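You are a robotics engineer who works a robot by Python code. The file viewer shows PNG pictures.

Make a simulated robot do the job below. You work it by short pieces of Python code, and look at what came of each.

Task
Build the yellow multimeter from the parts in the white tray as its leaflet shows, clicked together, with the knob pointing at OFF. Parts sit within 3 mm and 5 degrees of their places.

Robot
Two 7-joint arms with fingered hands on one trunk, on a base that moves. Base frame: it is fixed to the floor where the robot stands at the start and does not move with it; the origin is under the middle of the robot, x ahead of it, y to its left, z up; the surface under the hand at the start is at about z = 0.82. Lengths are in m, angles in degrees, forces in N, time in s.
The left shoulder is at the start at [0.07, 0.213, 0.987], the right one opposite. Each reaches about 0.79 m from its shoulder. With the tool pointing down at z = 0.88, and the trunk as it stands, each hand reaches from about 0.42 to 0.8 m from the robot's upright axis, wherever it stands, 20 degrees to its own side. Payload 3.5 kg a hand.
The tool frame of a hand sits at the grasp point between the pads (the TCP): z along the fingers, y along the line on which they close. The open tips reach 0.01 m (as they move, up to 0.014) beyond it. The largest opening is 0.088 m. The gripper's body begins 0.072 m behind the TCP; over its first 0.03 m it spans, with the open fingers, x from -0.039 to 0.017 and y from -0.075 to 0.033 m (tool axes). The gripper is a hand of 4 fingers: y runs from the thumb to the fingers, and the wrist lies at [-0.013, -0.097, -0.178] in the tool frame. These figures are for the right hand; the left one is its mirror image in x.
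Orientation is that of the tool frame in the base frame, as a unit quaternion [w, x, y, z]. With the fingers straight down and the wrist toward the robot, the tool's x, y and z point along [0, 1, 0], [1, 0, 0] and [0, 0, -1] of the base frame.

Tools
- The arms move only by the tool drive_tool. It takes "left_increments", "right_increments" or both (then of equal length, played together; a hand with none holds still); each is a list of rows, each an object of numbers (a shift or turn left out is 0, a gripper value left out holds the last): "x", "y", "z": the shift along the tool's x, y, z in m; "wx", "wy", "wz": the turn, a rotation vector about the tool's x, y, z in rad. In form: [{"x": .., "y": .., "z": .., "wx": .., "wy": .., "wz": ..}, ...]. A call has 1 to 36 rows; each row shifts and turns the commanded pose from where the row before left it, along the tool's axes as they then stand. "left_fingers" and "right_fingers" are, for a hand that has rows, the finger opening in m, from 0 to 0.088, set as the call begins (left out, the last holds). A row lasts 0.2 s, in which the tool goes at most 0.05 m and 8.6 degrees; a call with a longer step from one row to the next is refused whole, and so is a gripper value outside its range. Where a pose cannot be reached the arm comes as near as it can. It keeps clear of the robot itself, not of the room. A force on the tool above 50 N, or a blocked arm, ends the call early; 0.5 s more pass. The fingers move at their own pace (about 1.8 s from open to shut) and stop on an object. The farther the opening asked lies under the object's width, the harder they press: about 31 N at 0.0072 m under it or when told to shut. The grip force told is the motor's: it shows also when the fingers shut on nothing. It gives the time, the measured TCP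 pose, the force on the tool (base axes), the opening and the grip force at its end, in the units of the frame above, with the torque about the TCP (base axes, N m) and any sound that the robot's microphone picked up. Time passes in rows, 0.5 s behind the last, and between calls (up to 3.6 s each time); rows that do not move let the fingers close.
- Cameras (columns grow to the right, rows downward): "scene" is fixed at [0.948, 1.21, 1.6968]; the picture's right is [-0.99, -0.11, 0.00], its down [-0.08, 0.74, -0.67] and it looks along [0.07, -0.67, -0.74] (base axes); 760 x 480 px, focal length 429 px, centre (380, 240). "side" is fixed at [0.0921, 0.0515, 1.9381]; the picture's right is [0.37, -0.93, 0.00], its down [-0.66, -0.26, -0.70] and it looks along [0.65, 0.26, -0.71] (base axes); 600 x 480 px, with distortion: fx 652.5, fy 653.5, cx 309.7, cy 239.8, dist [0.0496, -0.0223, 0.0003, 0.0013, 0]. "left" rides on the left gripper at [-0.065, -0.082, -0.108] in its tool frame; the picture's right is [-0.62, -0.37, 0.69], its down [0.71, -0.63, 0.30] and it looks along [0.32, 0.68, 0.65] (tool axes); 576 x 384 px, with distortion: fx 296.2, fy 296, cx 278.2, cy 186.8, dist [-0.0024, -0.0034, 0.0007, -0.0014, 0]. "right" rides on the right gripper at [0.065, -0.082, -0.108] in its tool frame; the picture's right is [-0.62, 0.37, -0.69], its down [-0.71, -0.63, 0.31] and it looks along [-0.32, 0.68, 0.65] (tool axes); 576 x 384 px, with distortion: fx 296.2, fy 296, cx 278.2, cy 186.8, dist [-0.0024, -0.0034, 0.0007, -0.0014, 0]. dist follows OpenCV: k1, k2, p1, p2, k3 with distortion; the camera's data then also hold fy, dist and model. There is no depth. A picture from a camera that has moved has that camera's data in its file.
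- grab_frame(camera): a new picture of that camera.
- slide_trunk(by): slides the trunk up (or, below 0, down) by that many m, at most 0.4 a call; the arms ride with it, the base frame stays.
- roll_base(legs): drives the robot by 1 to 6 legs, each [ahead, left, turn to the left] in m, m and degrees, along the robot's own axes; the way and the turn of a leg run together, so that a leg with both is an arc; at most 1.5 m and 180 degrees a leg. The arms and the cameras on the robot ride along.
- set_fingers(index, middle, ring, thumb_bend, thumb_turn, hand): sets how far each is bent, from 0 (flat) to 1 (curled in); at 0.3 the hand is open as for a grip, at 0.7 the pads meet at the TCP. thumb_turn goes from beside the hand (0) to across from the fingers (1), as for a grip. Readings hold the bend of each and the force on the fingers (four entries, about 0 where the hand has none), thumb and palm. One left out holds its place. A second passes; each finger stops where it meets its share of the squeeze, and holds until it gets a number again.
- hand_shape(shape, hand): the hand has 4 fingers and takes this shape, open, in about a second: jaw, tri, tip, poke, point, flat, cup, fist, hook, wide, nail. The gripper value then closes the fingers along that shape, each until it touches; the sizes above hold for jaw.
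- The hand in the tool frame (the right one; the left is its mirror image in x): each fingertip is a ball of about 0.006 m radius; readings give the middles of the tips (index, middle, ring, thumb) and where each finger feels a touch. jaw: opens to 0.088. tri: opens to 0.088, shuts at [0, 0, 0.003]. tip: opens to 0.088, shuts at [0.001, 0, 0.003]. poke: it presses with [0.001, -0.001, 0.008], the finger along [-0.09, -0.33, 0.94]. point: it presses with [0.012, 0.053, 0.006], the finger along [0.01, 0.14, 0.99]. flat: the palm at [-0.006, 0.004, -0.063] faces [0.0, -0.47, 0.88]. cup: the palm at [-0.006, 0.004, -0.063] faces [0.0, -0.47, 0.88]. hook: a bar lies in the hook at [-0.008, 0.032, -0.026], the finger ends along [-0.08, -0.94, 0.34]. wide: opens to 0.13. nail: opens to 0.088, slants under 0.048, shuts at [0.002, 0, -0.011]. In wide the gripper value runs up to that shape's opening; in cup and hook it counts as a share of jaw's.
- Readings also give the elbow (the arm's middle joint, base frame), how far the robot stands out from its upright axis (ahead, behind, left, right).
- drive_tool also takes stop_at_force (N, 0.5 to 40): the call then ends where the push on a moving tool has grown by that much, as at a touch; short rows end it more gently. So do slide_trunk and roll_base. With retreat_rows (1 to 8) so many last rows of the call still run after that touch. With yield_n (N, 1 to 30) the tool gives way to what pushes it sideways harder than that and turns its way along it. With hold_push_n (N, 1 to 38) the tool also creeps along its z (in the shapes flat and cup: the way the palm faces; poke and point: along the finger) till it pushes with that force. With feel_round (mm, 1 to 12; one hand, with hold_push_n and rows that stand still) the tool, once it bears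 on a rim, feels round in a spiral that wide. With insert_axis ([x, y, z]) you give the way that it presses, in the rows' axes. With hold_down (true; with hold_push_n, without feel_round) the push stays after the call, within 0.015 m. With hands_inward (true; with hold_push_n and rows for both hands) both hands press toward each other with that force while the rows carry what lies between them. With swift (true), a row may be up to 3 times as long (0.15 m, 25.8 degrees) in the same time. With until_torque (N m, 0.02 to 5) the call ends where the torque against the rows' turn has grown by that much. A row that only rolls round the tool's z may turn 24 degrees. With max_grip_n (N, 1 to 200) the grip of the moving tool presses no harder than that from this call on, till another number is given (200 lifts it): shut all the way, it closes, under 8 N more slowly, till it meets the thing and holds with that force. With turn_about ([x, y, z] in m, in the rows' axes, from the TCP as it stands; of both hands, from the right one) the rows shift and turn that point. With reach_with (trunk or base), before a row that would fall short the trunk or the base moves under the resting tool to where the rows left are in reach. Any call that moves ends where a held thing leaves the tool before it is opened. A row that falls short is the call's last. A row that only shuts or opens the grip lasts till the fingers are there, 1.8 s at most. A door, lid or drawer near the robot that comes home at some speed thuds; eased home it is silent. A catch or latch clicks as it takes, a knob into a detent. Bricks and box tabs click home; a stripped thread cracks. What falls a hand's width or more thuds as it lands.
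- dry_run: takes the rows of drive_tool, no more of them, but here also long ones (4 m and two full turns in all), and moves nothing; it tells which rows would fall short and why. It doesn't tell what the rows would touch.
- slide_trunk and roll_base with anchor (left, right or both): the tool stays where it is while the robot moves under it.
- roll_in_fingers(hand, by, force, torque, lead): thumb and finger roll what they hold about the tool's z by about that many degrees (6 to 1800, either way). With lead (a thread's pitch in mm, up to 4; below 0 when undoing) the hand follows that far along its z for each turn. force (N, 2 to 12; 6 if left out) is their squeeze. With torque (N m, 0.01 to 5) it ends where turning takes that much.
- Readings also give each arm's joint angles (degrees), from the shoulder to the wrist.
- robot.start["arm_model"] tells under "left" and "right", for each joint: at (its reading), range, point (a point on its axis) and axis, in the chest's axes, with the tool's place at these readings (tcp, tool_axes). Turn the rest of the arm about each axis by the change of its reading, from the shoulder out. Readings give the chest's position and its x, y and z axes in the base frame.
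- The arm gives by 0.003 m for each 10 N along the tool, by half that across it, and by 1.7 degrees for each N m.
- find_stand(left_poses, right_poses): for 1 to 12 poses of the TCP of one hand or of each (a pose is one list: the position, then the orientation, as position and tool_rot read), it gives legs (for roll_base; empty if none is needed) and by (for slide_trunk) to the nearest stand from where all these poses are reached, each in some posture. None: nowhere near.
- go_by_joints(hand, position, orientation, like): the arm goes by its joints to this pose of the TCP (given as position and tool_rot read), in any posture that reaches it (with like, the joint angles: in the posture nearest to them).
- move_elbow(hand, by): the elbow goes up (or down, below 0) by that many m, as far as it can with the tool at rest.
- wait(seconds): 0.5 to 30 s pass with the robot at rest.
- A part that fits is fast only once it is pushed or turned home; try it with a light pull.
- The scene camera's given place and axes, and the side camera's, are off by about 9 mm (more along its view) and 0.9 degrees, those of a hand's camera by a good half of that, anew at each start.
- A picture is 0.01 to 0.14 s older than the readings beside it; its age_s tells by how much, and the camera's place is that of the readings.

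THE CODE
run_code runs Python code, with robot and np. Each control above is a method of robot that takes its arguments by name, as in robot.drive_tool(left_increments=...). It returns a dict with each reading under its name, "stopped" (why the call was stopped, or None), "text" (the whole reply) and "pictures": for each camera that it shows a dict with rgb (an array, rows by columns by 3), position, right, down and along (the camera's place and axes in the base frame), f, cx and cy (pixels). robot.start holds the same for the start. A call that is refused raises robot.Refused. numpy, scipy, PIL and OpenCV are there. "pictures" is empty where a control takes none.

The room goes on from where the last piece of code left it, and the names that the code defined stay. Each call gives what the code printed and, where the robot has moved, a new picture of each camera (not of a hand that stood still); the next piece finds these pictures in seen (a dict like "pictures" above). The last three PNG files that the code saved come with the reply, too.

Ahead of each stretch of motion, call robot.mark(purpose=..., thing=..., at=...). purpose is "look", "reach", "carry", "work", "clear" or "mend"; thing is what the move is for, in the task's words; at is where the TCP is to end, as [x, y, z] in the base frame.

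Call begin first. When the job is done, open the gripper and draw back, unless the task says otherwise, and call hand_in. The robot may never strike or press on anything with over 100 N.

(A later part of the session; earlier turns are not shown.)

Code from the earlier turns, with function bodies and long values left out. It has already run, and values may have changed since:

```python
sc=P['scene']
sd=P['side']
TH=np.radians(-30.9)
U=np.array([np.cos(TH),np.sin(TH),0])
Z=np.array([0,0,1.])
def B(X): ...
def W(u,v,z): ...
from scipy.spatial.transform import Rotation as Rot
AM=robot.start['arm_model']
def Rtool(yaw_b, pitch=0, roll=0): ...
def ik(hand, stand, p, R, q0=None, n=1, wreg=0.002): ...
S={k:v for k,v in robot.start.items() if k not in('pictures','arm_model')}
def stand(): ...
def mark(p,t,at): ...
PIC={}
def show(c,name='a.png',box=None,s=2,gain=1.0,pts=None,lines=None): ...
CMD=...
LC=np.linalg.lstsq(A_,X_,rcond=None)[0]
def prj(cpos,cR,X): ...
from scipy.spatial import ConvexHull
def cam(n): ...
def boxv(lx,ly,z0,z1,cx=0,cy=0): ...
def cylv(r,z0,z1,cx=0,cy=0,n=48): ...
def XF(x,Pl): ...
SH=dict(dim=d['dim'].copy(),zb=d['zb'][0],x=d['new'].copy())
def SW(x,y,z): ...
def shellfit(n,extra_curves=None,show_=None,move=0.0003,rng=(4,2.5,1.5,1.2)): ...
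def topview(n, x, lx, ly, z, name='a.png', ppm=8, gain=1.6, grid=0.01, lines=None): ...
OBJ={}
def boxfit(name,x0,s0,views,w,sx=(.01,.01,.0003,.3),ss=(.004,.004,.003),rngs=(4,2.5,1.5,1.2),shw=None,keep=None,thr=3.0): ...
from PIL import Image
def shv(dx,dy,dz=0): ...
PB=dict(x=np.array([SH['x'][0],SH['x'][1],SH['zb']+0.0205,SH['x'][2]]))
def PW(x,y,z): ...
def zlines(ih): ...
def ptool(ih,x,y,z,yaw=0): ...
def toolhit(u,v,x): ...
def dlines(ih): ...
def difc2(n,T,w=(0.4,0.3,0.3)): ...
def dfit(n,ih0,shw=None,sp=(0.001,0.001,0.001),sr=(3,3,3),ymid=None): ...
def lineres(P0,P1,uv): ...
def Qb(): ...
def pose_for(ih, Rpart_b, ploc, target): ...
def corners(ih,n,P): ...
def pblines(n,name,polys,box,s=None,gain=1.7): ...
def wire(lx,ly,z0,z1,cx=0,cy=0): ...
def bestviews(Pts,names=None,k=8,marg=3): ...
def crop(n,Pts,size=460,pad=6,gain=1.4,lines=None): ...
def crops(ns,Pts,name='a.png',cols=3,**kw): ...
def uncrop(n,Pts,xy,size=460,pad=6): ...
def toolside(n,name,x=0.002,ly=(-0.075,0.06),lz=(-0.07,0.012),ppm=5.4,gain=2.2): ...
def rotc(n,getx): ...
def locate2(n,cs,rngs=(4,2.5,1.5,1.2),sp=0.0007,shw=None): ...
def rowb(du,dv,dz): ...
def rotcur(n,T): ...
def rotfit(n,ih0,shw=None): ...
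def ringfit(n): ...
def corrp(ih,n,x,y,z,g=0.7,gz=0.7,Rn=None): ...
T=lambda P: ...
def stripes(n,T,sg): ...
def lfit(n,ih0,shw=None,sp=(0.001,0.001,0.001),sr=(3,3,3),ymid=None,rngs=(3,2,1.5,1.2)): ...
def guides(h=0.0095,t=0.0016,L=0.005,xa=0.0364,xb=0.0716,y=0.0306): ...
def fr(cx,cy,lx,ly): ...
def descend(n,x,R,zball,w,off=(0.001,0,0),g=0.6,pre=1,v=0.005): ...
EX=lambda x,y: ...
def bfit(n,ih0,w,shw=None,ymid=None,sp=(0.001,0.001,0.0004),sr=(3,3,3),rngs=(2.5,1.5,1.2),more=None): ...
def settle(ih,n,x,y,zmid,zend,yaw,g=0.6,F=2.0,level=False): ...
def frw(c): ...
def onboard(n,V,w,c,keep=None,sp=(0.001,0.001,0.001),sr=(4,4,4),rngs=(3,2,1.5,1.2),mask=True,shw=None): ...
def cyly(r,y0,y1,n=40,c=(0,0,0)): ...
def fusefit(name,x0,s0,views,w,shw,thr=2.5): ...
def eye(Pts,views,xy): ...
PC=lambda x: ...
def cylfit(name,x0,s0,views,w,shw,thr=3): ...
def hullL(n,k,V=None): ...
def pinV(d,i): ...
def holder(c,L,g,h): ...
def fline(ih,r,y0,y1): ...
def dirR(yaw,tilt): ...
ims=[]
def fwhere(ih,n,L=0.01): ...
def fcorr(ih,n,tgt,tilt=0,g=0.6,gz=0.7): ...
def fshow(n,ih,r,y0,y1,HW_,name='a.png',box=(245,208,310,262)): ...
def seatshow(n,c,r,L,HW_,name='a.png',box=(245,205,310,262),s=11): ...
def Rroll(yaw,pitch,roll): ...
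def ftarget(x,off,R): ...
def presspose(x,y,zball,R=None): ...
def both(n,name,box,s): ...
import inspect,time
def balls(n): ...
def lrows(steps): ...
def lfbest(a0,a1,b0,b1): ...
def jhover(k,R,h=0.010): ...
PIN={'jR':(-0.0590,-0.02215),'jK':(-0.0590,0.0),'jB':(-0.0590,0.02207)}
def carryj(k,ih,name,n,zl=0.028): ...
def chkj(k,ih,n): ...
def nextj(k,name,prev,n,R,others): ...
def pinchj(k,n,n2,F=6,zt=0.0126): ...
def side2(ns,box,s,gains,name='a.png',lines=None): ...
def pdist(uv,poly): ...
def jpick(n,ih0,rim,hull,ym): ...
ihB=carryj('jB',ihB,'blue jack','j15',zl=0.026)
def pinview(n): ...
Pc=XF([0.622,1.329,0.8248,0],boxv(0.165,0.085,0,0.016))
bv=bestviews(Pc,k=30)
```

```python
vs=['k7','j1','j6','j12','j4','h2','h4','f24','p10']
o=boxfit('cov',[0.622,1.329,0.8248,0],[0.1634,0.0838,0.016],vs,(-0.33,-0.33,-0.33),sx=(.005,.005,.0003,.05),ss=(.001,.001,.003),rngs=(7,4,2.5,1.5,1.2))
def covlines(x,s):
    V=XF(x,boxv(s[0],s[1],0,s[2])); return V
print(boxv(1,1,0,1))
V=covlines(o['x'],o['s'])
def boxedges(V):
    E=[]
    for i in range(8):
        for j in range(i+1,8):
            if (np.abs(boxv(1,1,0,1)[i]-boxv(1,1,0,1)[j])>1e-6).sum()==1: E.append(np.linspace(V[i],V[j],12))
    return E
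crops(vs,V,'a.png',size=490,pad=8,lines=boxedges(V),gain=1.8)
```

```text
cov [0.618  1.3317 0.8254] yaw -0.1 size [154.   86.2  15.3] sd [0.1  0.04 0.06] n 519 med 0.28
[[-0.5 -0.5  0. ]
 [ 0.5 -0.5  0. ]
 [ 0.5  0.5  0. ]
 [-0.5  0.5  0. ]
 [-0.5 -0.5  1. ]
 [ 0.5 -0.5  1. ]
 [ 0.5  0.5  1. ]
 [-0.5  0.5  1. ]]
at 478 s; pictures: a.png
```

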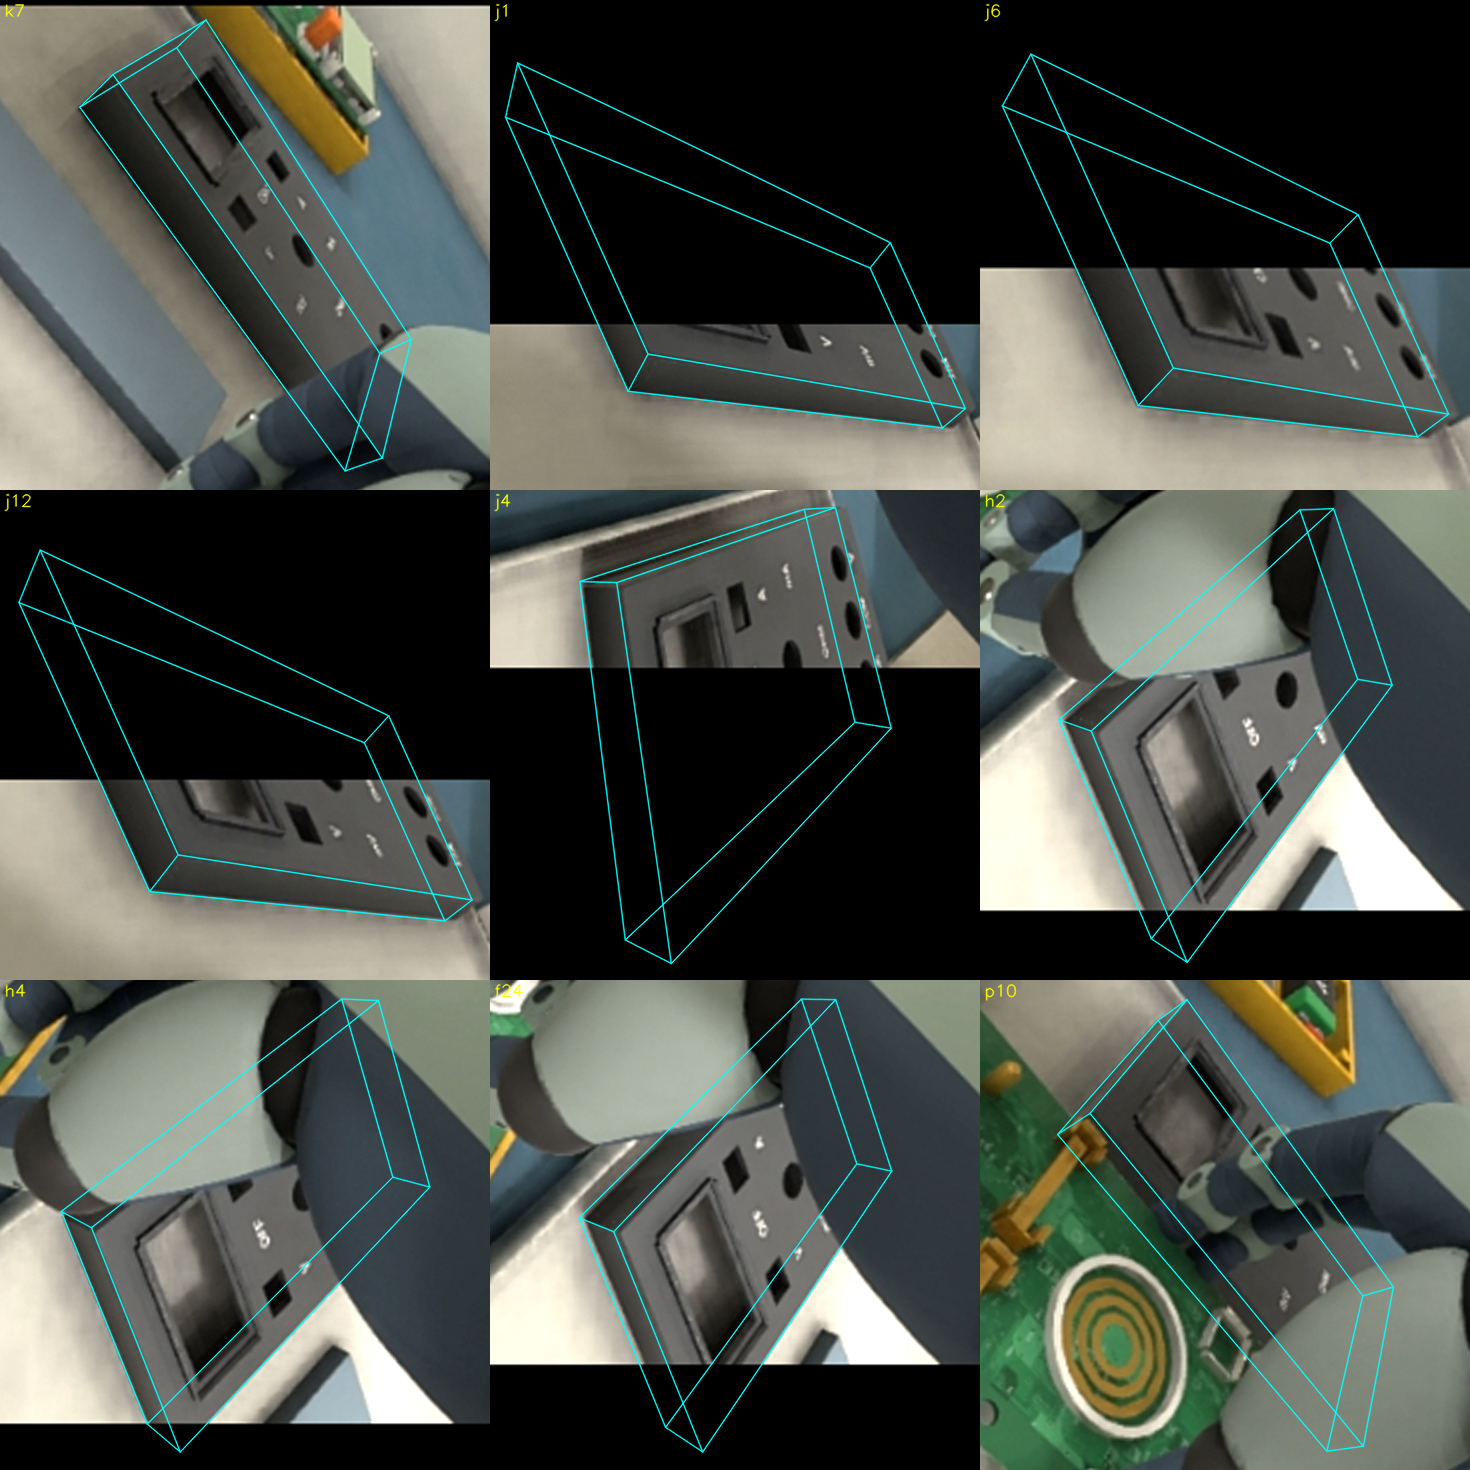

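```python
vs=['k7','j1','j2','j6','j7','j12','j4','j5','h2','h4','f24','p10','p1']
o=boxfit('cov',[0.6235,1.3317,0.8248,0],[0.1645,0.085,0.016],vs,(-0.33,-0.33,-0.33),sx=(.002,.002,.0001,.02),ss=(.0003,.001,.002),rngs=(3,2.5,1.5,1.2))
V=covlines(o['x'],o['s'])
def zoomv(n,box,s,g=2.0,name=None,V=V):
    show(PIC[n],name or '_t.png',box,s,g,lines=[prj(*cam(n),e) for e in boxedges(V)])
zoomv('j6',(190,0,350,75),9,name='a.png'); zoomv('j4',(280,295,450,384),8,name='b.png')
ims=[topview(n,o['x'],(-0.09,0.09),(-0.05,0.05),o['s'][2],None,ppm=4.5,gain=2.2) for n in ('k7','h2','j6')]
Image.fromarray(np.hstack(ims)).save('c.png')
```

```text
Traceback (most recent call last):
  File "code283", line 2, in <module>
    o=boxfit('cov',[0.6235,1.3317,0.8248,0],[0.1645,0.085,0.016],vs,(-0.33,-0.33,-0.33),sx=(.002,.002,.0001,.02),ss=(.0003,.001,.002),rngs=(3,2.5,1.5,1.2))
  File "code64", line 13, in boxfit
    d=efit(l,cs,fixed,rngs=rngs,verbose=False); OBJ[name]=dict(x=d['x'].copy(),s=d['s'].copy(),w=w)
  File "code37", line 66, in efit
    for c in curves: c.assoc(l.v,cps[c.pic],rng)
                     ~~~~~~~^^^^^^^^^^^^^^^^^^^^
  File "code37", line 54, in assoc
    q=np.arange(0.5,cs[-1],s.step); k=np.searchsorted(cs,q)-1; t=(q-cs[k])/Ln[k]
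numpy._core._exceptions._ArrayMemoryError: Unable to allocate 116. GiB for an array with shape (15536078048,) and data type float64
at 478 s; pictures: none, as the robot has not moved
```

```python
V=XF([0.6235,1.3317,0.8248,0],boxv(0.1645,0.085,0,0.016))
vs=[n for n in vs if np.abs(prj(*cam(n),V)).max()<900]; print(vs)
o=boxfit('cov',[0.6235,1.3317,0.8248,0],[0.1645,0.085,0.016],vs,(-0.33,-0.33,-0.33),sx=(.002,.002,.0001,.02),ss=(.0003,.001,.002),rngs=(3,2.5,1.5,1.2))
V=covlines(o['x'],o['s'])
def zoomv(n,box,s,g=2.0,name=None,V=V):
    show(PIC[n],name or '_t.png',box,s,g,lines=[prj(*cam(n),e) for e in boxedges(V)])
zoomv('j6',(190,0,350,75),9,name='a.png'); zoomv('j4',(280,295,450,384),8,name='b.png')
ims=[topview(n,o['x'],(-0.09,0.09),(-0.05,0.05),o['s'][2],None,ppm=4.5,gain=2.2) for n in ('k7','h2','j6')]
Image.fromarray(np.hstack(ims)).save('c.png')
```

```text
['h4']
cov [0.6235 1.3317 0.8248] yaw 0.0 size [164.5  85.   16. ] sd [2.  2.  0.1] n 0 med nan
Traceback (most recent call last):
  File "code284", line 8, in <module>
    ims=[topview(n,o['x'],(-0.09,0.09),(-0.05,0.05),o['s'][2],None,ppm=4.5,gain=2.2) for n in ('k7','h2','j6')]
         ~~~~~~~^^^^^^^^^^^^^^^^^^^^^^^^^^^^^^^^^^^^^^^^^^^^^^^^^^^^^^^^^^^^^^^^^^^^
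  File "code51", line 9, in topview
    uv=prj(*cam(n),XF(x,np.stack([xx,yy,0*xx+z],-1).reshape(-1,3))).reshape(*xx.shape,2).astype(np.float32)
                   ~~^^^^^^^^^^^^^^^^^^^^^^^^^^^^^^^^^^^^^^^^^^^^^
  File "code37", line 86, in XF
    p,R=frame(x); return np.asarray(Pl)@R.T+p
                         ~~~~~~~~~~~~~~~~~~^~
ValueError: operands could not be broadcast together with shapes (364500,3) (8,3)
at 478 s; pictures: a.png, b.png
```

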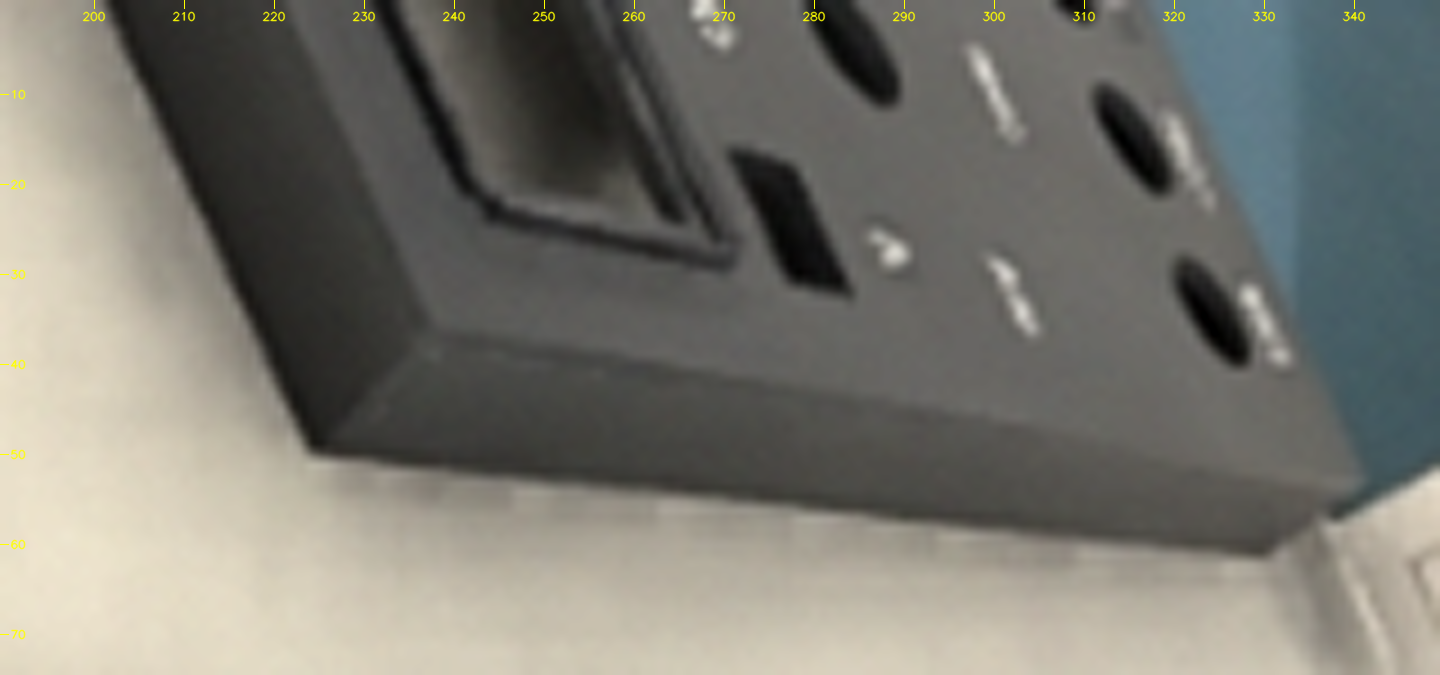

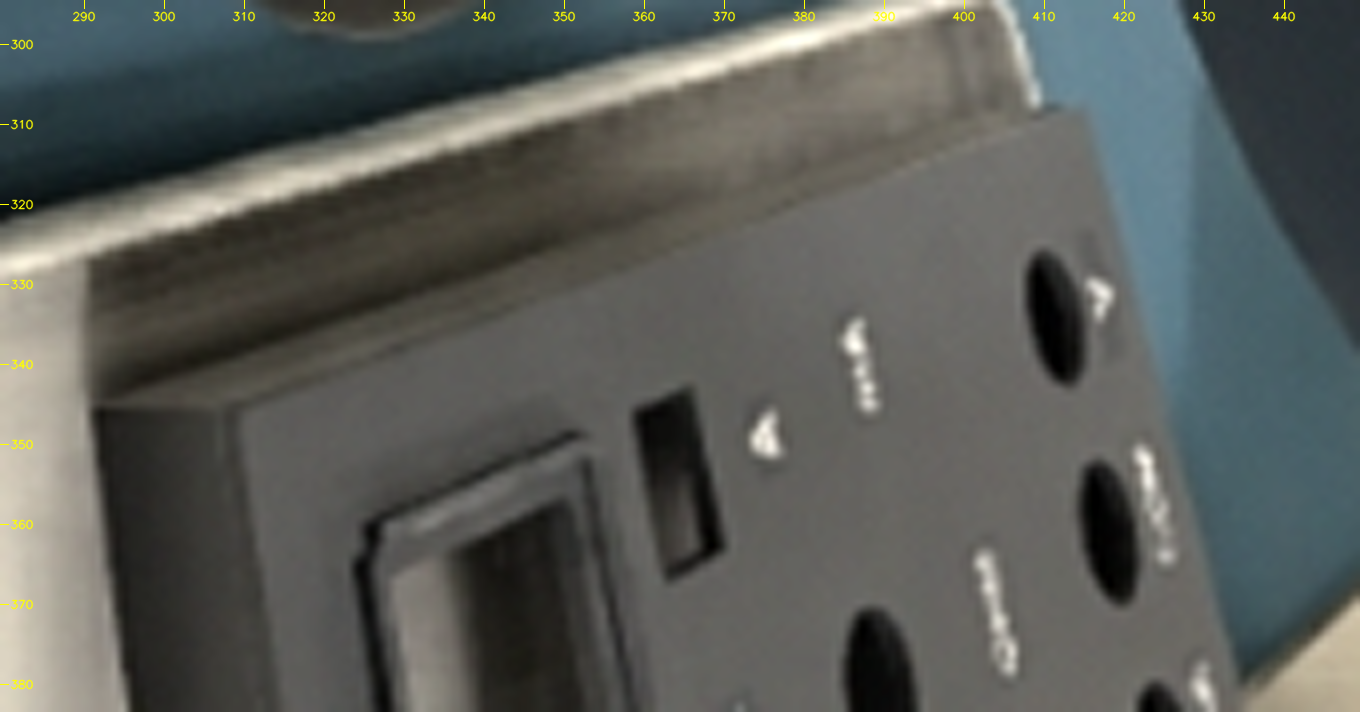

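```python
V=np.array([-np.sin(TH),np.cos(TH),0.]); print(B(S['right_position']),U@V)
import types,dis
used=set()
def names(co):
    for ins in dis.get_instructions(co):
        if ins.opname=='LOAD_GLOBAL': used.add(ins.argval)
    for c in co.co_consts:
        if isinstance(c,types.CodeType): names(c)
for k_,v_ in list(globals().items()):
    if isinstance(v_,types.FunctionType) and v_.__code__.co_filename.startswith('code'): names(v_.__code__)
    if isinstance(v_,type) and v_.__module__ not in ('scipy',) and k_ in('LS','Cur'):
        for m in v_.__dict__.values():
            if isinstance(m,types.FunctionType): names(m.__code__)
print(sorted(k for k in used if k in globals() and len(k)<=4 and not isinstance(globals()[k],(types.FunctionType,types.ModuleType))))
vs=['k7','j1','j2','j6','j7','j12','j4','j5','h2','h4','f24','p10','p1']
oc=boxfit('cov',[0.6235,1.3317,0.8248,0],[0.1645,0.085,0.016],vs,(-0.33,-0.33,-0.33),sx=(.002,.002,.0001,.02),ss=(.0003,.001,.002),rngs=(3,2.5,1.5,1.2))
def zoomv(n,box,s,Vc,g=2.0,name=None):
    show(PIC[n],name,box,s,g,lines=[prj(*cam(n),e) for e in boxedges(Vc)])
Vc=covlines(oc['x'],oc['s'])
zoomv('j6',(190,0,350,75),9,Vc,name='a.png'); zoomv('j4',(280,295,450,384),8,Vc,name='b.png')
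Image.fromarray(np.hstack([topview(n,oc['x'],(-0.09,0.09),(-0.05,0.05),oc['s'][2],None,ppm=4.5,gain=2.2) for n in ('k7','h2','j6')])).save('c.png')
```

```text
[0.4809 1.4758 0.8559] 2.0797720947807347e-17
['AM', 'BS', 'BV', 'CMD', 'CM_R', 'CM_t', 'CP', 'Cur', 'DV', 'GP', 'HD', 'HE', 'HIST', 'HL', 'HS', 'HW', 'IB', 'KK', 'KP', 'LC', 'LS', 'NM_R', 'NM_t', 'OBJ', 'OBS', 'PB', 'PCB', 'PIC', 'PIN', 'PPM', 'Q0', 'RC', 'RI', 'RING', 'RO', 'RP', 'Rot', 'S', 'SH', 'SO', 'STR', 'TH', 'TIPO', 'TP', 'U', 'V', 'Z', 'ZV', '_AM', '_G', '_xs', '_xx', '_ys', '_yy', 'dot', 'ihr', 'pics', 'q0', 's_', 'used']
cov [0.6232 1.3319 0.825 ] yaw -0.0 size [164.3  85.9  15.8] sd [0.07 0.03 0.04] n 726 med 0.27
at 478 s; pictures: a.png, b.png, c.png
```

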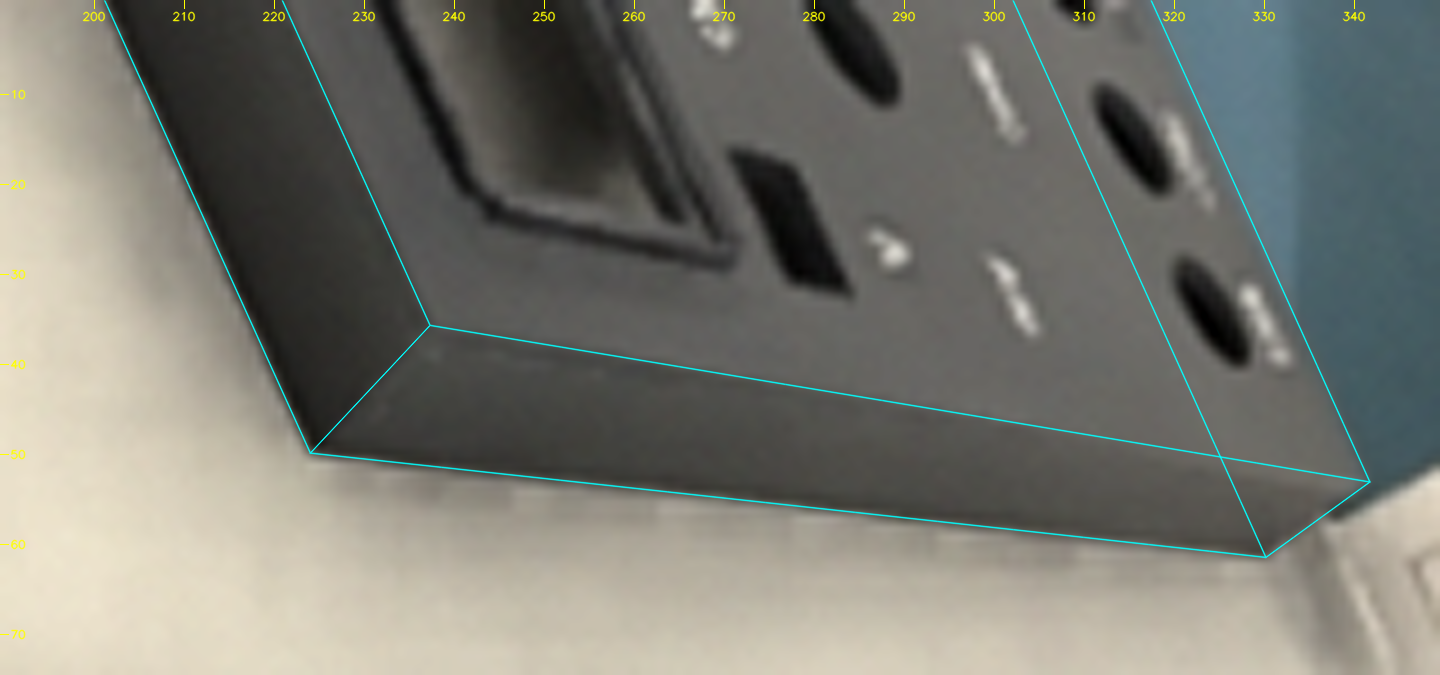

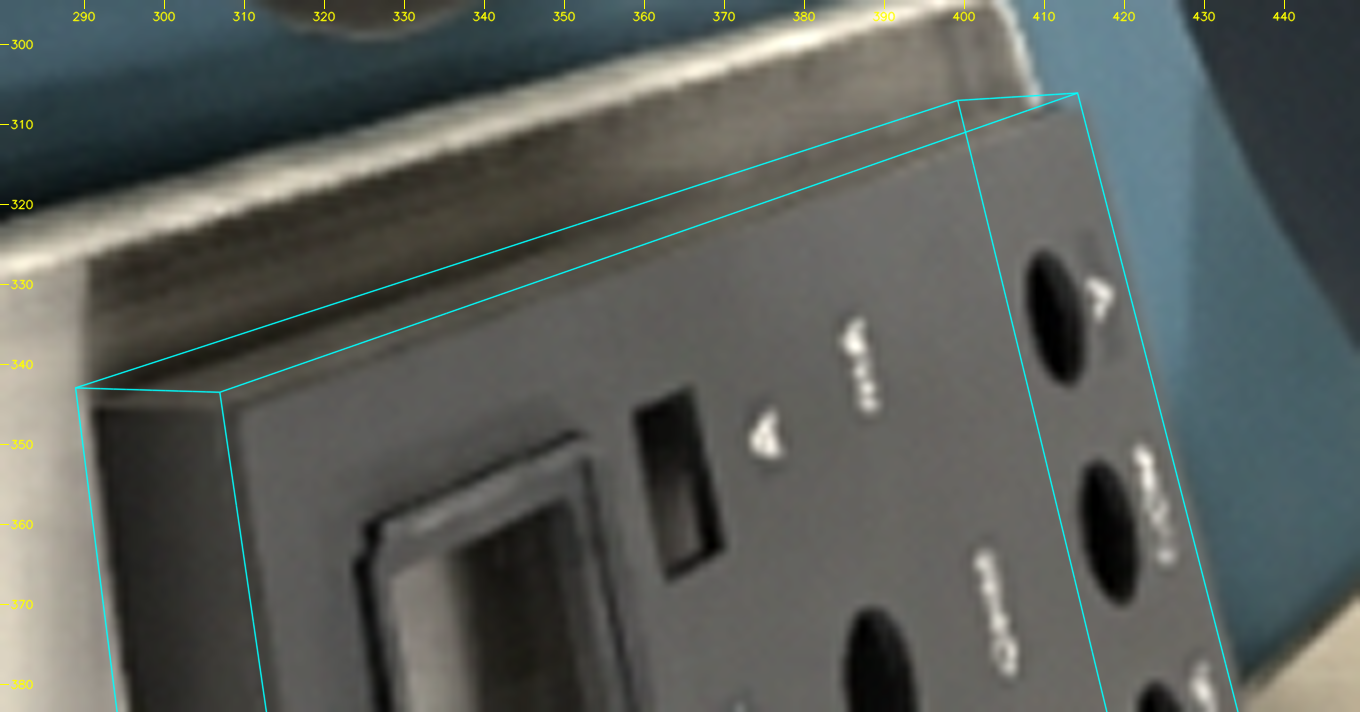

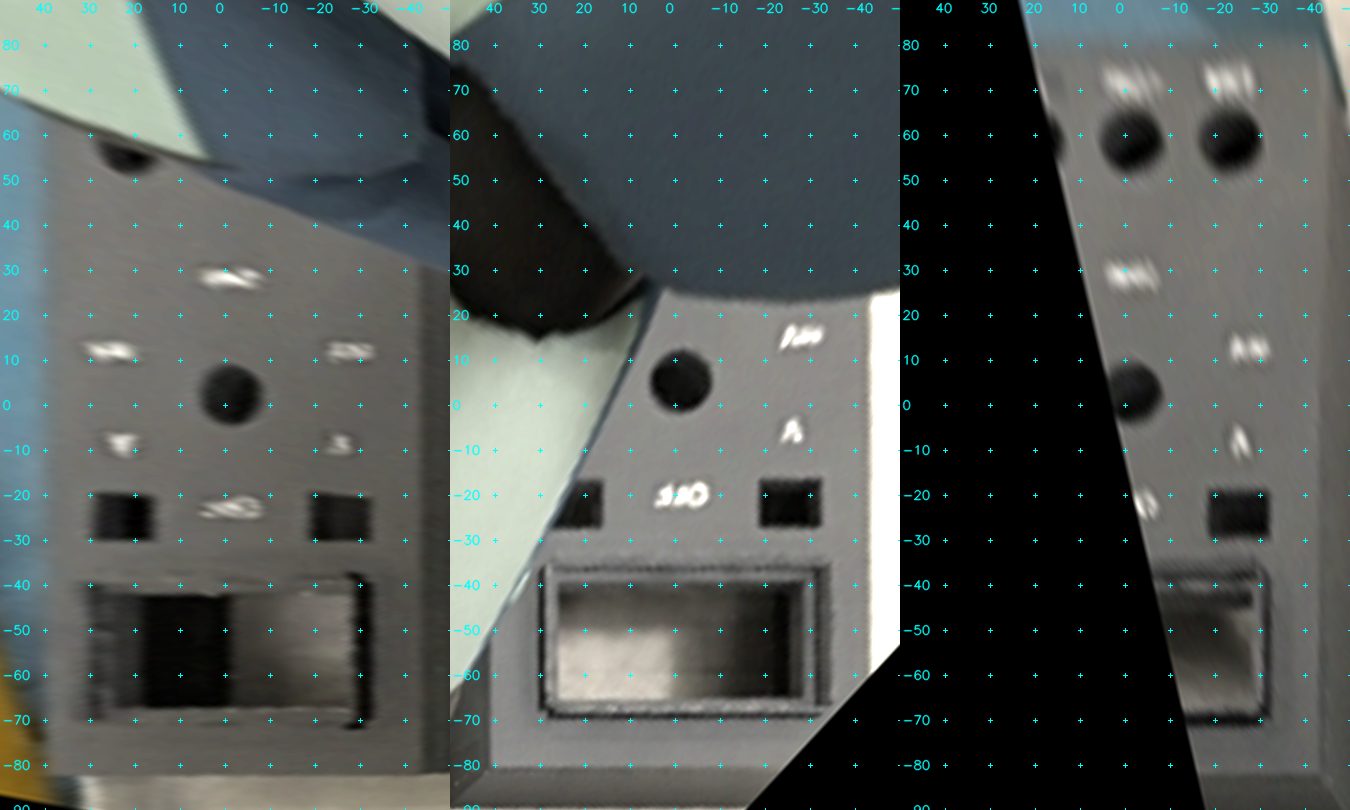

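```python
OBJ['cov']['x']=np.array([0.6232,1.3306,0.8248,0.]); OBJ['cov']['s']=np.array([0.1636,0.0838,0.015])
print(SH, S['right_joint angles'], stand())
print([ (j['range']) for j in robot.start['arm_model']['right']['joints']] if 'joints' in robot.start['arm_model']['right'] else robot.start['arm_model']['right'])
def longrows(wps,p=None,R=None):
    p=CMD['p'] if p is None else p; R=CMD['R'] if R is None else R; rows=[]
    for q,Q in wps:
        d=R.T@(q-p); w=Rot.from_matrix(R.T@Q).as_rotvec(); rows.append(dict(x=float(d[0]),y=float(d[1]),z=float(d[2]),wx=float(w[0]),wy=float(w[1]),wz=float(w[2]))); p,R=q,Q
    return rows
c0=W(0.6232,1.3306,0.83)
for name,wps in {'neg':[(CMD['p']+Z*0.03,CMD['R']),(W(0.58,1.38,0.885),Rtool(0)),(c0+Z*0.04,Rtool(-45)),(c0+Z*0.04,Rtool(-90)),(c0,Rtool(-90))],
 'pos':[(CMD['p']+Z*0.03,CMD['R']),(W(0.58,1.38,0.885),Rtool(120)),(c0+Z*0.04,Rtool(180)),(c0+Z*0.04,Rtool(225)),(c0+Z*0.04,Rtool(270)),(c0,Rtool(270))]}.items():
    print(name,robot.dry_run(right_increments=longrows(wps))['text'])
```

```text
{'dim': array([0.1634, 0.0837, 0.018 , 0.0034]), 'zb': np.float64(0.8222805976893929), 'x': array([0.5433, 1.4752, 0.3522])} [83.7, -6.1, 59.3, 97.6, 36.7, 42.3, -39.8] (np.float64(0.12999954577045414), np.float64(1.2823740047659558), np.float64(8.299999999999997), 1.2524)
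{'at': [158.67, 33.66, 48.62, 95.56, 65.08, -23.61, -32.4], 'range': [[-66.0, 170.0], [-23.0, 147.0], [-147.0, 147.0], [2.0, 144.0], [-84.0, 84.0], [-115.0, 115.0], [-172.0, 172.0]], 'point': [[0.0674, -0.1451, 0.0004], [0.0674, -0.2126, 0.0004], [0.094, -0.2616, 0.0691], [0.1783, -0.358, 0.2338], [0.3517, -0.2225, 0.2727], [0.4113, -0.2381, 0.2348], [0.4445, -0.2381, 0.191]], 'axis': [[0.0, -1.0, 0.0003], [0.9325, -0.0001, -0.3613], [0.3007, -0.554, 0.7763], [-0.5673, 0.5504, 0.6125], [-0.3736, 0.4909, -0.7871], [-0.4265, -0.8444, -0.3242], [0.6051, 0.0, -0.7961]], 'slides': [False, False, False, False, False, False, False], 'tcp': [0.5089, -0.2255, 0.0573], 'tool_axes': [[0.0, 1.0, 0.0], [1.0, 0.0, 0.0042], [0.0042, 0.0, -1.0]]}
neg right hand would fall short: row 4, 5 (row 4: joint 2, 5 at its end (1 is at the shoulder); short by 0.002 m and 34.0 degrees; another posture of the arm reaches the last pose; with reach_with the robot looks for a place from which the rows are in reach)
right fingertips at the last pose, as now bent (base frame): [[1.215, 0.813, 0.826], [1.213, 0.827, 0.876], [1.202, 0.836, 0.883], [1.225, 0.83, 0.826]]
pos right hand would fall short: row 4, 5, 6 (row 4: the arm is stretched; short by 0.002 m and 37.0 degrees; another posture of the arm reaches the last pose; with reach_with the robot looks for a place from which the rows are in reach)
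right fingertips at the last pose, as now bent (base frame): [[1.215, 0.813, 0.826], [1.213, 0.827, 0.876], [1.202, 0.836, 0.883], [1.225, 0.83, 0.826]]
at 478 s; pictures: scene, side
```

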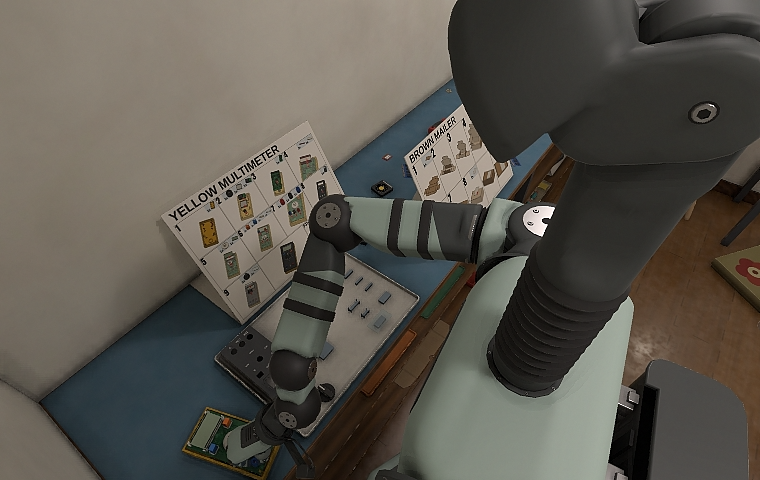

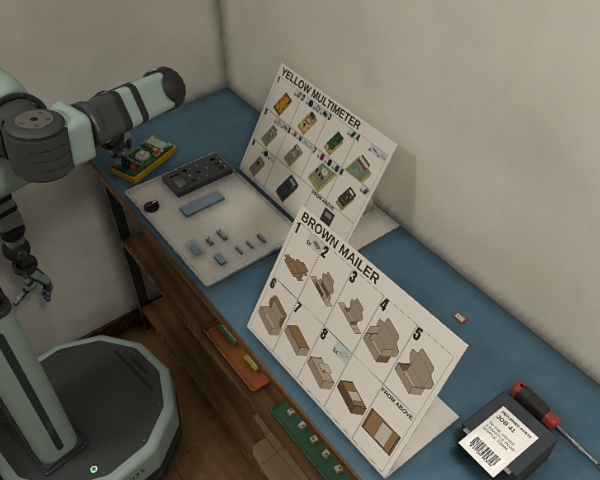

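```python
RG=np.array(AM['right']['range'],float)
def sols(st,p,R,N=24,hand='right',seed=0):
    rg=np.array(AM[hand]['range'],float); rs=np.random.RandomState(seed); out=[]
    for i in range(N):
        q,e,er,pts=ik(hand,st,p,R,rg[:,0]+(rg[:,1]-rg[:,0])*rs.rand(7))
        if e<0.001 and er<0.5 and not any(np.abs(q-o[0]).max()<8 for o in out): out.append((q,np.minimum(q-rg[:,0],rg[:,1]-q).min(),pts))
    return out
t0=time.time()
st=stand()
for yw in (-90,-60,-30,0,90):
    for q,m,pts in sols(st,c0,Rtool(yw),14): print(yw,q.round(0),'marg %.0f'%m,'elbow',pts[3].round(2),'wrist',pts[5].round(2))
cb=PW(0,0,0.002)
for yw in (110,-70):
    for q,m,pts in sols(st,cb,Rtool(yw),14): print('board',yw,q.round(0),'marg %.0f'%m,'elbow',pts[3].round(2),'wrist',pts[5].round(2))
print(time.time()-t0, B(LC[0]),B(LC[0]+4*LC[1]),B(LC[0]+3*LC[2]))
```

```text
-90 [ 46. -17. 123.  38. -22. 112. -60.] marg 3 elbow [0.42 1.22 1.07] wrist [0.61 1.43 1.01]
-60 [ 42.  -4. 110.  62. -26. 109. -81.] marg 6 elbow [0.42 1.16 1.04] wrist [0.56 1.41 1.01]
-30 [ 38.   7. 107.  80. -22.  97. -99.] marg 18 elbow [0.42 1.1  1.03] wrist [0.53 1.37 1.01]
-30 [ 85. -16.  47.  68.  72.  19.  39.] marg 7 elbow [0.49 1.22 1.21] wrist [0.53 1.37 1.01]
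0 [82.  4. 60. 85. 59. 42.  0.] marg 25 elbow [0.51 1.13 1.2 ] wrist [0.53 1.32 1.01]
90 [ 89.  15.  41.  76.   4. -17. -97.] marg 38 elbow [0.52 1.07 1.22] wrist [0.64 1.23 1.01]
90 [  31.  -23. -145.   64.   65.   89.  143.] marg 0 elbow [0.38 1.2  1.03] wrist [0.64 1.23 1.01]
board 110 [  82.   -4.   58.   64.   24.  -22. -111.] marg 19 elbow [0.5  1.17 1.2 ] wrist [0.59 1.39 1.02]
14.220973014831543 [0.8636 1.2861 1.0601] [0.8656 0.8904 1.0637] [0.7387 1.2827 0.8323]
at 478 s; pictures: none, as the robot has not moved
```

```python
def marg(q): return np.minimum(q-RG[:,0],RG[:,1]-q)
qa=np.array([46,-17,123,38,-22,112,-60.]); qb=np.array([82,-4,58,64,24,-22,-111.])
def best(st,p,R,q):
    q,e,er,pts=ik('right',st,p,R,q,wreg=0.004); return q,(marg(q).min() if e<0.0015 and er<0.7 else -1),pts
cp=W(0.6232,1.3306,0.8248+0.002)
for dv,hd in ((0,8.3),(0.06,8.3),(0.12,8.3),(0,25),(0.06,25),(0.12,-10)):
  for z in (1.2524,1.17,1.09):
    st=(0.13,1.2824+dv,hd,z); a=best(st,cp,Rtool(-90),qa); a2=best(st,cp+Z*0.05,Rtool(-90),qa); b=best(st,cb,Rtool(110),qb)
    print(dv,hd,z,'| pick',a[0].round(0),'%.0f'%a[1],'up %.0f'%a2[1],'| place',b[0].round(0),'%.0f'%b[1])
```

```text
0 8.3 1.2524 | pick [ 45. -17. 124.  37. -21. 111. -59.] 4 up -1 | place [  82.   -4.   58.   64.   24.  -22. -111.] 19
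0 8.3 1.17 | pick [ 56. -23. 121.  25. -39. 115. -81.] -1 up -1 | place [  93.   -0.   63.   75.   28.  -22. -105.] 23
0 8.3 1.09 | pick [ 68. -23. 147.  19.  12. 115. -43.] -1 up -1 | place [103.   2.  66.  81.  30. -26. -97.] 25
0.06 8.3 1.2524 | pick [  48.  -18.  107.   23.  -76.  115. -111.] 0 up -1 | place [  86.    5.   52.   77.   17.  -19. -109.] 28
0.06 8.3 1.17 | pick [  58.  -23.  114.   11.  -76.  115. -120.] -1 up -1 | place [  97.    9.   57.   88.   22.  -20. -104.] 32
0.06 8.3 1.09 | pick [  70.  -23.  125.    7.  -57.  115. -112.] -1 up -1 | place [107.  12.  61.  93.  26. -25. -98.] 35
0.12 8.3 1.2524 | pick [  48.  -14.  108.   19.  -84.  115. -123.] -1 up -1 | place [  92.   12.   41.   87.    7.  -19. -108.] 35
0.12 8.3 1.17 | pick [  59.  -23.  113.    2.  -84.  115. -132.] -1 up -1 | place [ 103.   17.   47.   97.   14.  -20. -104.] 40
0.12 8.3 1.09 | pick [  68.  -22.  117.    2.  -75.  115. -131.] -1 up -1 | place [ 111.   22.   56.  102.   23.  -25. -100.] 42
0 25 1.2524 | pick [  54.  -21.  135.    2.  -84.   98. -116.] -1 up -1 | place [ 91.  16.  44.  86.   8. -11. -99.] 39
0 25 1.17 | pick [  60.  -19.  121.    2.  -80.  115. -118.] -1 up -1 | place [101.  21.  50.  96.  16. -12. -94.] 44
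0 25 1.09 | pick [  70.  -19.  127.    2.  -56.  115. -102.] -1 up -1 | place [109.  25.  58. 101.  26. -17. -91.] 43
0.06 25 1.2524 | pick [  52.  -15.  132.    2.  -84.  102. -120.] -1 up -1 | place [ 97.  20.  32.  96.  -2.  -9. -99.] 43
0.06 25 1.17 | pick [  58.  -13.  121.    2.  -84.  115. -126.] -1 up -1 | place [107.  28.  41. 106.  10. -11. -97.] 38
0.06 25 1.09 | pick [  67.  -12.  124.    2.  -69.  115. -120.] -1 up -1 | place [111.  36.  57. 111.  28. -15. -96.] 33
0.12 -10 1.2524 | pick [ 45. -18. 119.  41. -14. 106. -64.] 5 up -1 | place [  83.  -10.   54.   63.   24.  -32. -120.] 13
0.12 -10 1.17 | pick [ 50. -18. 126.  47.  -2. 115. -59.] -1 up -1 | place [  94.   -6.   60.   75.   28.  -32. -115.] 17
0.12 -10 1.09 | pick [ 61. -23. 130.  36.  -5. 115. -68.] -1 up -1 | place [ 105.   -3.   64.   81.   29.  -36. -108.] 20
at 478 s; pictures: none, as the robot has not moved
```

```python
print(B(Rtool(-90,0,15)[:,2]),B(Rtool(-90,0,15)[:,0]))
for z in (1.2524,1.272):
  for ro in (0,10,20,30,-10,-20,-30):
    st=(0.13,1.2824,8.3,z); s_a=sols(st,cp,Rtool(-90,0,ro),5); a=best(st,cp,Rtool(-90,0,ro),qa); a2=best(st,cp+Z*0.04,Rtool(-90,0,ro),qa); b=best(st,cb,Rtool(110,0,ro),qb)
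    print(z,ro,'| pick',a[0].round(0),'%.0f'%a[1],'up %.0f'%a2[1],'| place',b[0].round(0),'%.0f'%b[1],[q.round(0).tolist() for q,m,_ in s_a if np.abs(q-a[0]).max()>25])
```

```text
[ 0.2588 -0.     -0.9659] [ 0.9659 -0.      0.2588]
1.2524 0 | pick [ 45. -17. 124.  37. -21. 111. -59.] 4 up -1 | place [  82.   -4.   58.   64.   24.  -22. -111.] 19 []
1.2524 10 | pick [ 43. -12. 114.  49. -26. 112. -53.] 3 up -1 | place [  81.  -11.   51.   50.   21.  -39. -103.] 12 []
1.2524 20 | pick [ 42.  -7. 107.  57. -23. 111. -41.] 4 up -1 | place [ 76. -19.  34.  30.  -1. -60. -79.] 4 [[54.0, -21.0, 131.0, 22.0, 75.0, 99.0, 42.0]]
1.2524 30 | pick [ 42.  -5. 100.  61. -19. 110. -27.] 5 up -1 | place [ 67. -23.  33.  12.  -0. -74. -75.] -1 []
1.2524 -10 | pick [ 54. -23. 140.  17.  -0. 105. -50.] -1 up 0 | place [  82.   -0.   59.   75.   20.   -7. -115.] 23 []
1.2524 -20 | pick [ 56. -23. 146.  13.   1. 106. -56.] -1 up -1 | place [  83.    2.   56.   83.   14.    6. -120.] 25 []
1.2524 -30 | pick [ 56. -23. 147.  13.  -7. 109. -69.] -1 up -1 | place [  83.    2.   51.   89.    4.   18. -125.] 25 []
1.272 0 | pick [ 45. -18. 128.  32. -12. 106. -51.] 5 up 0 | place [  79.   -6.   57.   60.   23.  -23. -112.] 17 []
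1.272 10 | pick [ 42. -13. 116.  44. -22. 107. -50.] 8 up -1 | place [  78.  -13.   47.   46.   17.  -41. -101.] 10 []
1.272 20 | pick [ 40.  -9. 107.  52. -22. 107. -40.] 8 up 0 | place [ 69. -22.  32.  19.  -2. -65. -80.] 1 []
1.272 30 | pick [ 41.  -6. 100.  56. -19. 107. -26.] 8 up 1 | place [ 65. -23.  33.  12.  -0. -72. -77.] -1 []
1.272 -10 | pick [ 53. -23. 140.  15.   1. 101. -48.] -1 up 2 | place [  79.   -1.   58.   71.   19.   -8. -117.] 22 []
1.272 -20 | pick [ 55. -23. 146.  12.   0. 103. -56.] -1 up -1 | place [  80.    1.   54.   80.   12.    5. -121.] 24 []
1.272 -30 | pick [ 55. -22. 147.  13.  -6. 106. -67.] -1 up -1 | place [  80.    1.   49.   85.    2.   17. -126.] 24 []
at 478 s; pictures: none, as the robot has not moved
```

```python
def hit(c,uv,z):
    d=np.array(c['along'])+np.array(c['right'])*(uv[0]-c['cx'])/c['f']+np.array(c['down'])*(uv[1]-c['cy'])/c['f']; p=np.array(c['position']); return B(p+d*(z-p[2])/d[2])
sc=robot.grab_frame('scene')['pictures']['scene']; sd=robot.grab_frame('side')['pictures']['side']
print('corner',hit(sc,(40,403),0.8223),hit(sc,(100,478),0.8223),hit(sd,(228,88),0.8223),hit(sd,(100,133),0.8223))
for dv,hd in ((0.12,-25),(0.18,-10),(0.18,-25),(0.18,8),(0.24,-10),(0.24,8)):
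    st=(0.13,1.2824+dv,hd,1.27); A=sols(st,cp,Rtool(-90),6); A2=sols(st,cp+Z*0.04,Rtool(-90),6); b=best(st,cb,Rtool(110),qb)
    print(dv,hd,'pick',[(q.round(0).tolist(),round(m)) for q,m,_ in A],'up',[(q.round(0).tolist(),round(m)) for q,m,_ in A2],'place %.0f'%b[1])
```

```text
Traceback (most recent call last):
  File "code291", line 3, in <module>
    sc=robot.grab_frame('scene')['pictures']['scene']; sd=robot.grab_frame('side')['pictures']['side']
       ~~~~~~~~~~~~~~~~^^^^^^^^^
TypeError: Robot.__getattr__.<locals>.call() takes 0 positional arguments but 1 was given
at 478 s; pictures: none, as the robot has not moved
```

```python
sc=robot.grab_frame(camera='scene')['pictures']['scene']; sd=robot.grab_frame(camera='side')['pictures']['side']
print('corner',hit(sc,(40,403),0.8223),hit(sc,(100,478),0.8223),hit(sd,(228,88),0.8223),hit(sd,(100,133),0.8223))
for dv,hd in ((0.12,-25),(0.18,-10),(0.18,-25),(0.18,8),(0.24,-10),(0.24,8)):
    st=(0.13,1.2824+dv,hd,1.27); A_=sols(st,cp,Rtool(-90),6); A2=sols(st,cp+Z*0.04,Rtool(-90),6); b=best(st,cb,Rtool(110),qb)
    print(dv,hd,'pick',[(q.round(0).tolist(),round(m)) for q,m,_ in A_],'up',[(q.round(0).tolist(),round(m)) for q,m,_ in A2],'place %.0f'%b[1])
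pl=lambda p,R:[*map(float,p),*map(float,Rot.from_matrix(R).as_quat()[[3,0,1,2]])]
print(robot.find_stand(right_poses=[pl(cp,Rtool(-90)),pl(cp+Z*0.045,Rtool(-90)),pl(cb,Rtool(110)),pl(cb+Z*0.03,Rtool(110))])['text'])
print(robot.find_stand(left_poses=[pl(cp,Rtool(90)),pl(cp+Z*0.045,Rtool(90)),pl(cb,Rtool(-70)),pl(cb+Z*0.03,Rtool(-70))])['text'])
```

```text
corner [0.9547 1.6707 0.8223] [0.7253 1.67   0.8223] [0.9244 1.6586 0.8223] [0.5049 1.6805 0.8223]
0.12 -25 pick [] up [] place -1
0.18 -10 pick [([42.0, -9.0, 116.0, 48.0, -26.0, 105.0, -76.0], 10)] up [] place 20
0.18 -25 pick [] up [] place -1
0.18 8 pick [([89.0, -11.0, 21.0, 67.0, 62.0, -23.0, 85.0], 12)] up [([97.0, -10.0, 22.0, 75.0, 62.0, -24.0, 87.0], 13)] place 37
0.24 -10 pick [([59.0, -10.0, 123.0, 21.0, 78.0, 80.0, 12.0], 6)] up [([87.0, -23.0, 24.0, 49.0, 71.0, -23.0, 63.0], 0)] place 25
0.24 8 pick [([92.0, -3.0, 19.0, 75.0, 58.0, -16.0, 85.0], 20)] up [([99.0, -3.0, 19.0, 83.0, 58.0, -18.0, 87.0], 20)] place 39
legs: [[0.0, 0.0, 15.0]]
by: -0.1
legs: [[0.0, -0.15, 0.0]]
by: -0.1
at 478 s; pictures: scene, side
```

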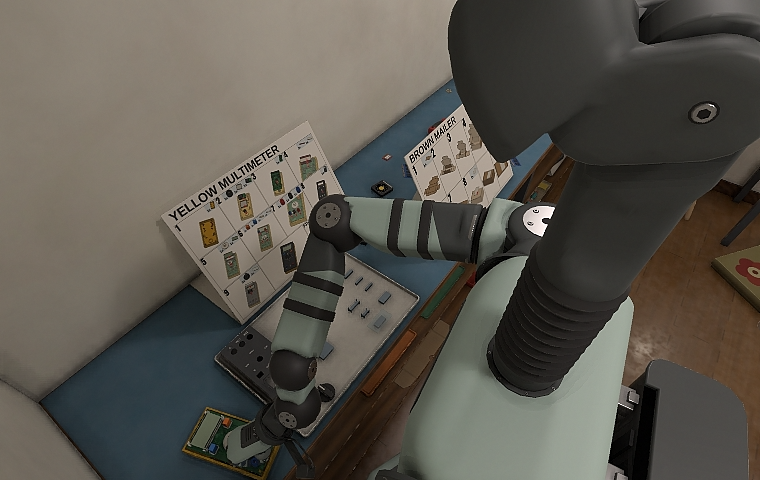

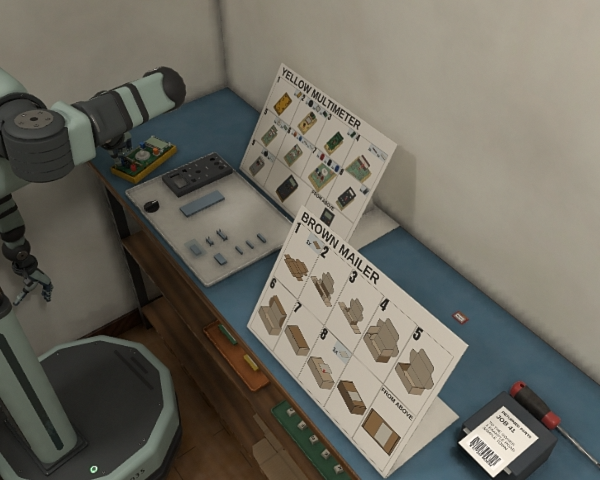

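```python
qc=np.array([89,-11,21,67,62,-23,85.])
for dv in (0,0.05):
 for hd in (23,33,43,53):
  for z in (1.2524,1.16):
    st=(0.13,1.2824+dv,hd,z); a=best(st,cp,Rtool(-90),qc); a2=best(st,cp+Z*0.045,Rtool(-90),qc); b=best(st,cb,Rtool(110),qb); m_=best(st,W(0.58,1.38,0.89),Rtool(0),np.array([82,4,60,85,59,42,0.]))
    print(dv,hd,z,'| pick',a[0].round(0),'%.0f'%a[1],'up %.0f'%a2[1],'elb',a[2][3].round(2),'| mid %.0f'%m_[1],'| place',b[0].round(0),'%.0f'%b[1])
```

```text
0 23 1.2524 | pick [ 87. -22.  12.  54.  61. -46.  95.] 1 up 3 elb [0.48 1.32 1.21] | mid 18 | place [  89.   14.   47.   84.   10.  -12. -100.] 37
0 23 1.16 | pick [105. -19.  21.  71.  63. -47.  96.] 4 up 5 elb [0.49 1.32 1.21] | mid 20 | place [101.  19.  52.  95.  18. -14. -95.] 42
0 33 1.2524 | pick [ 93.  -7.  18.  72.  58. -37. 104.] 16 up 17 elb [0.52 1.34 1.24] | mid 23 | place [ 96.  22.  33.  94.  -2.  -6. -94.] 45
0 33 1.16 | pick [110.  -5.  20.  86.  58. -41. 106.] 18 up 18 elb [0.52 1.33 1.24] | mid 16 | place [106.  31.  45. 105.  15.  -8. -93.] 39
0 43 1.2524 | pick [ 97.   6.  16.  85.  52. -31. 112.] 29 up 29 elb [0.56 1.36 1.26] | mid 18 | place [103.  27.  16. 103. -15.   0. -90.] 41
0 43 1.16 | pick [114.   6.  15.  99.  52. -36. 113.] 29 up 29 elb [0.55 1.34 1.26] | mid 7 | place [105.  50.  48. 114.  22.  -3. -97.] 30
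0 53 1.2524 | pick [100.  18.  12.  95.  47. -25. 117.] 37 up 37 elb [0.58 1.38 1.28] | mid 11 | place [107.  30.  -2. 110. -30.   6. -89.] 34
0 53 1.16 | pick [119.  17.   7. 109.  48. -30. 117.] 35 up 31 elb [0.56 1.37 1.27] | mid -1 | place [ 102.   70.   54.  121.   31.    2. -102.] 23
0.05 23 1.2524 | pick [ 92. -12.  20.  68.  61. -34.  97.] 11 up 12 elb [0.51 1.34 1.24] | mid 23 | place [  95.   18.   37.   93.    2.  -10. -100.] 41
0.05 23 1.16 | pick [109. -10.  23.  84.  61. -38.  99.] 13 up 13 elb [0.51 1.33 1.23] | mid 17 | place [106.  26.  46. 103.  14. -13. -97.] 41
0.05 33 1.2524 | pick [ 96.   0.  18.  83.  55. -29. 107.] 23 up 24 elb [0.55 1.36 1.26] | mid 19 | place [101.  24.  21. 102. -11.  -4. -95.] 42
0.05 33 1.16 | pick [113.   1.  19.  97.  55. -34. 108.] 24 up 24 elb [0.54 1.35 1.25] | mid 8 | place [108.  41.  44. 113.  17.  -7. -99.] 31
0.05 43 1.2524 | pick [100.  12.  14.  94.  49. -23. 113.] 35 up 34 elb [0.57 1.38 1.27] | mid 11 | place [106.  27.   4. 109. -26.   2. -93.] 35
0.05 43 1.16 | pick [117.  12.  11. 107.  50. -29. 113.] 34 up 32 elb [0.56 1.37 1.27] | mid -1 | place [ 104.   62.   52.  120.   28.   -2. -104.] 24
0.05 53 1.2524 | pick [102.  24.   8. 102.  45. -18. 117.] 39 up 34 elb [0.6  1.41 1.28] | mid 5 | place [108.  33. -10. 115. -37.   6. -97.] 29
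0.05 53 1.16 | pick [121.  22.   2. 116.  45. -23. 116.] 28 up 24 elb [0.58 1.39 1.28] | mid -1 | place [ 101.   82.   57.  127.   35.    1. -109.] 17
at 478 s; pictures: none, as the robot has not moved
```

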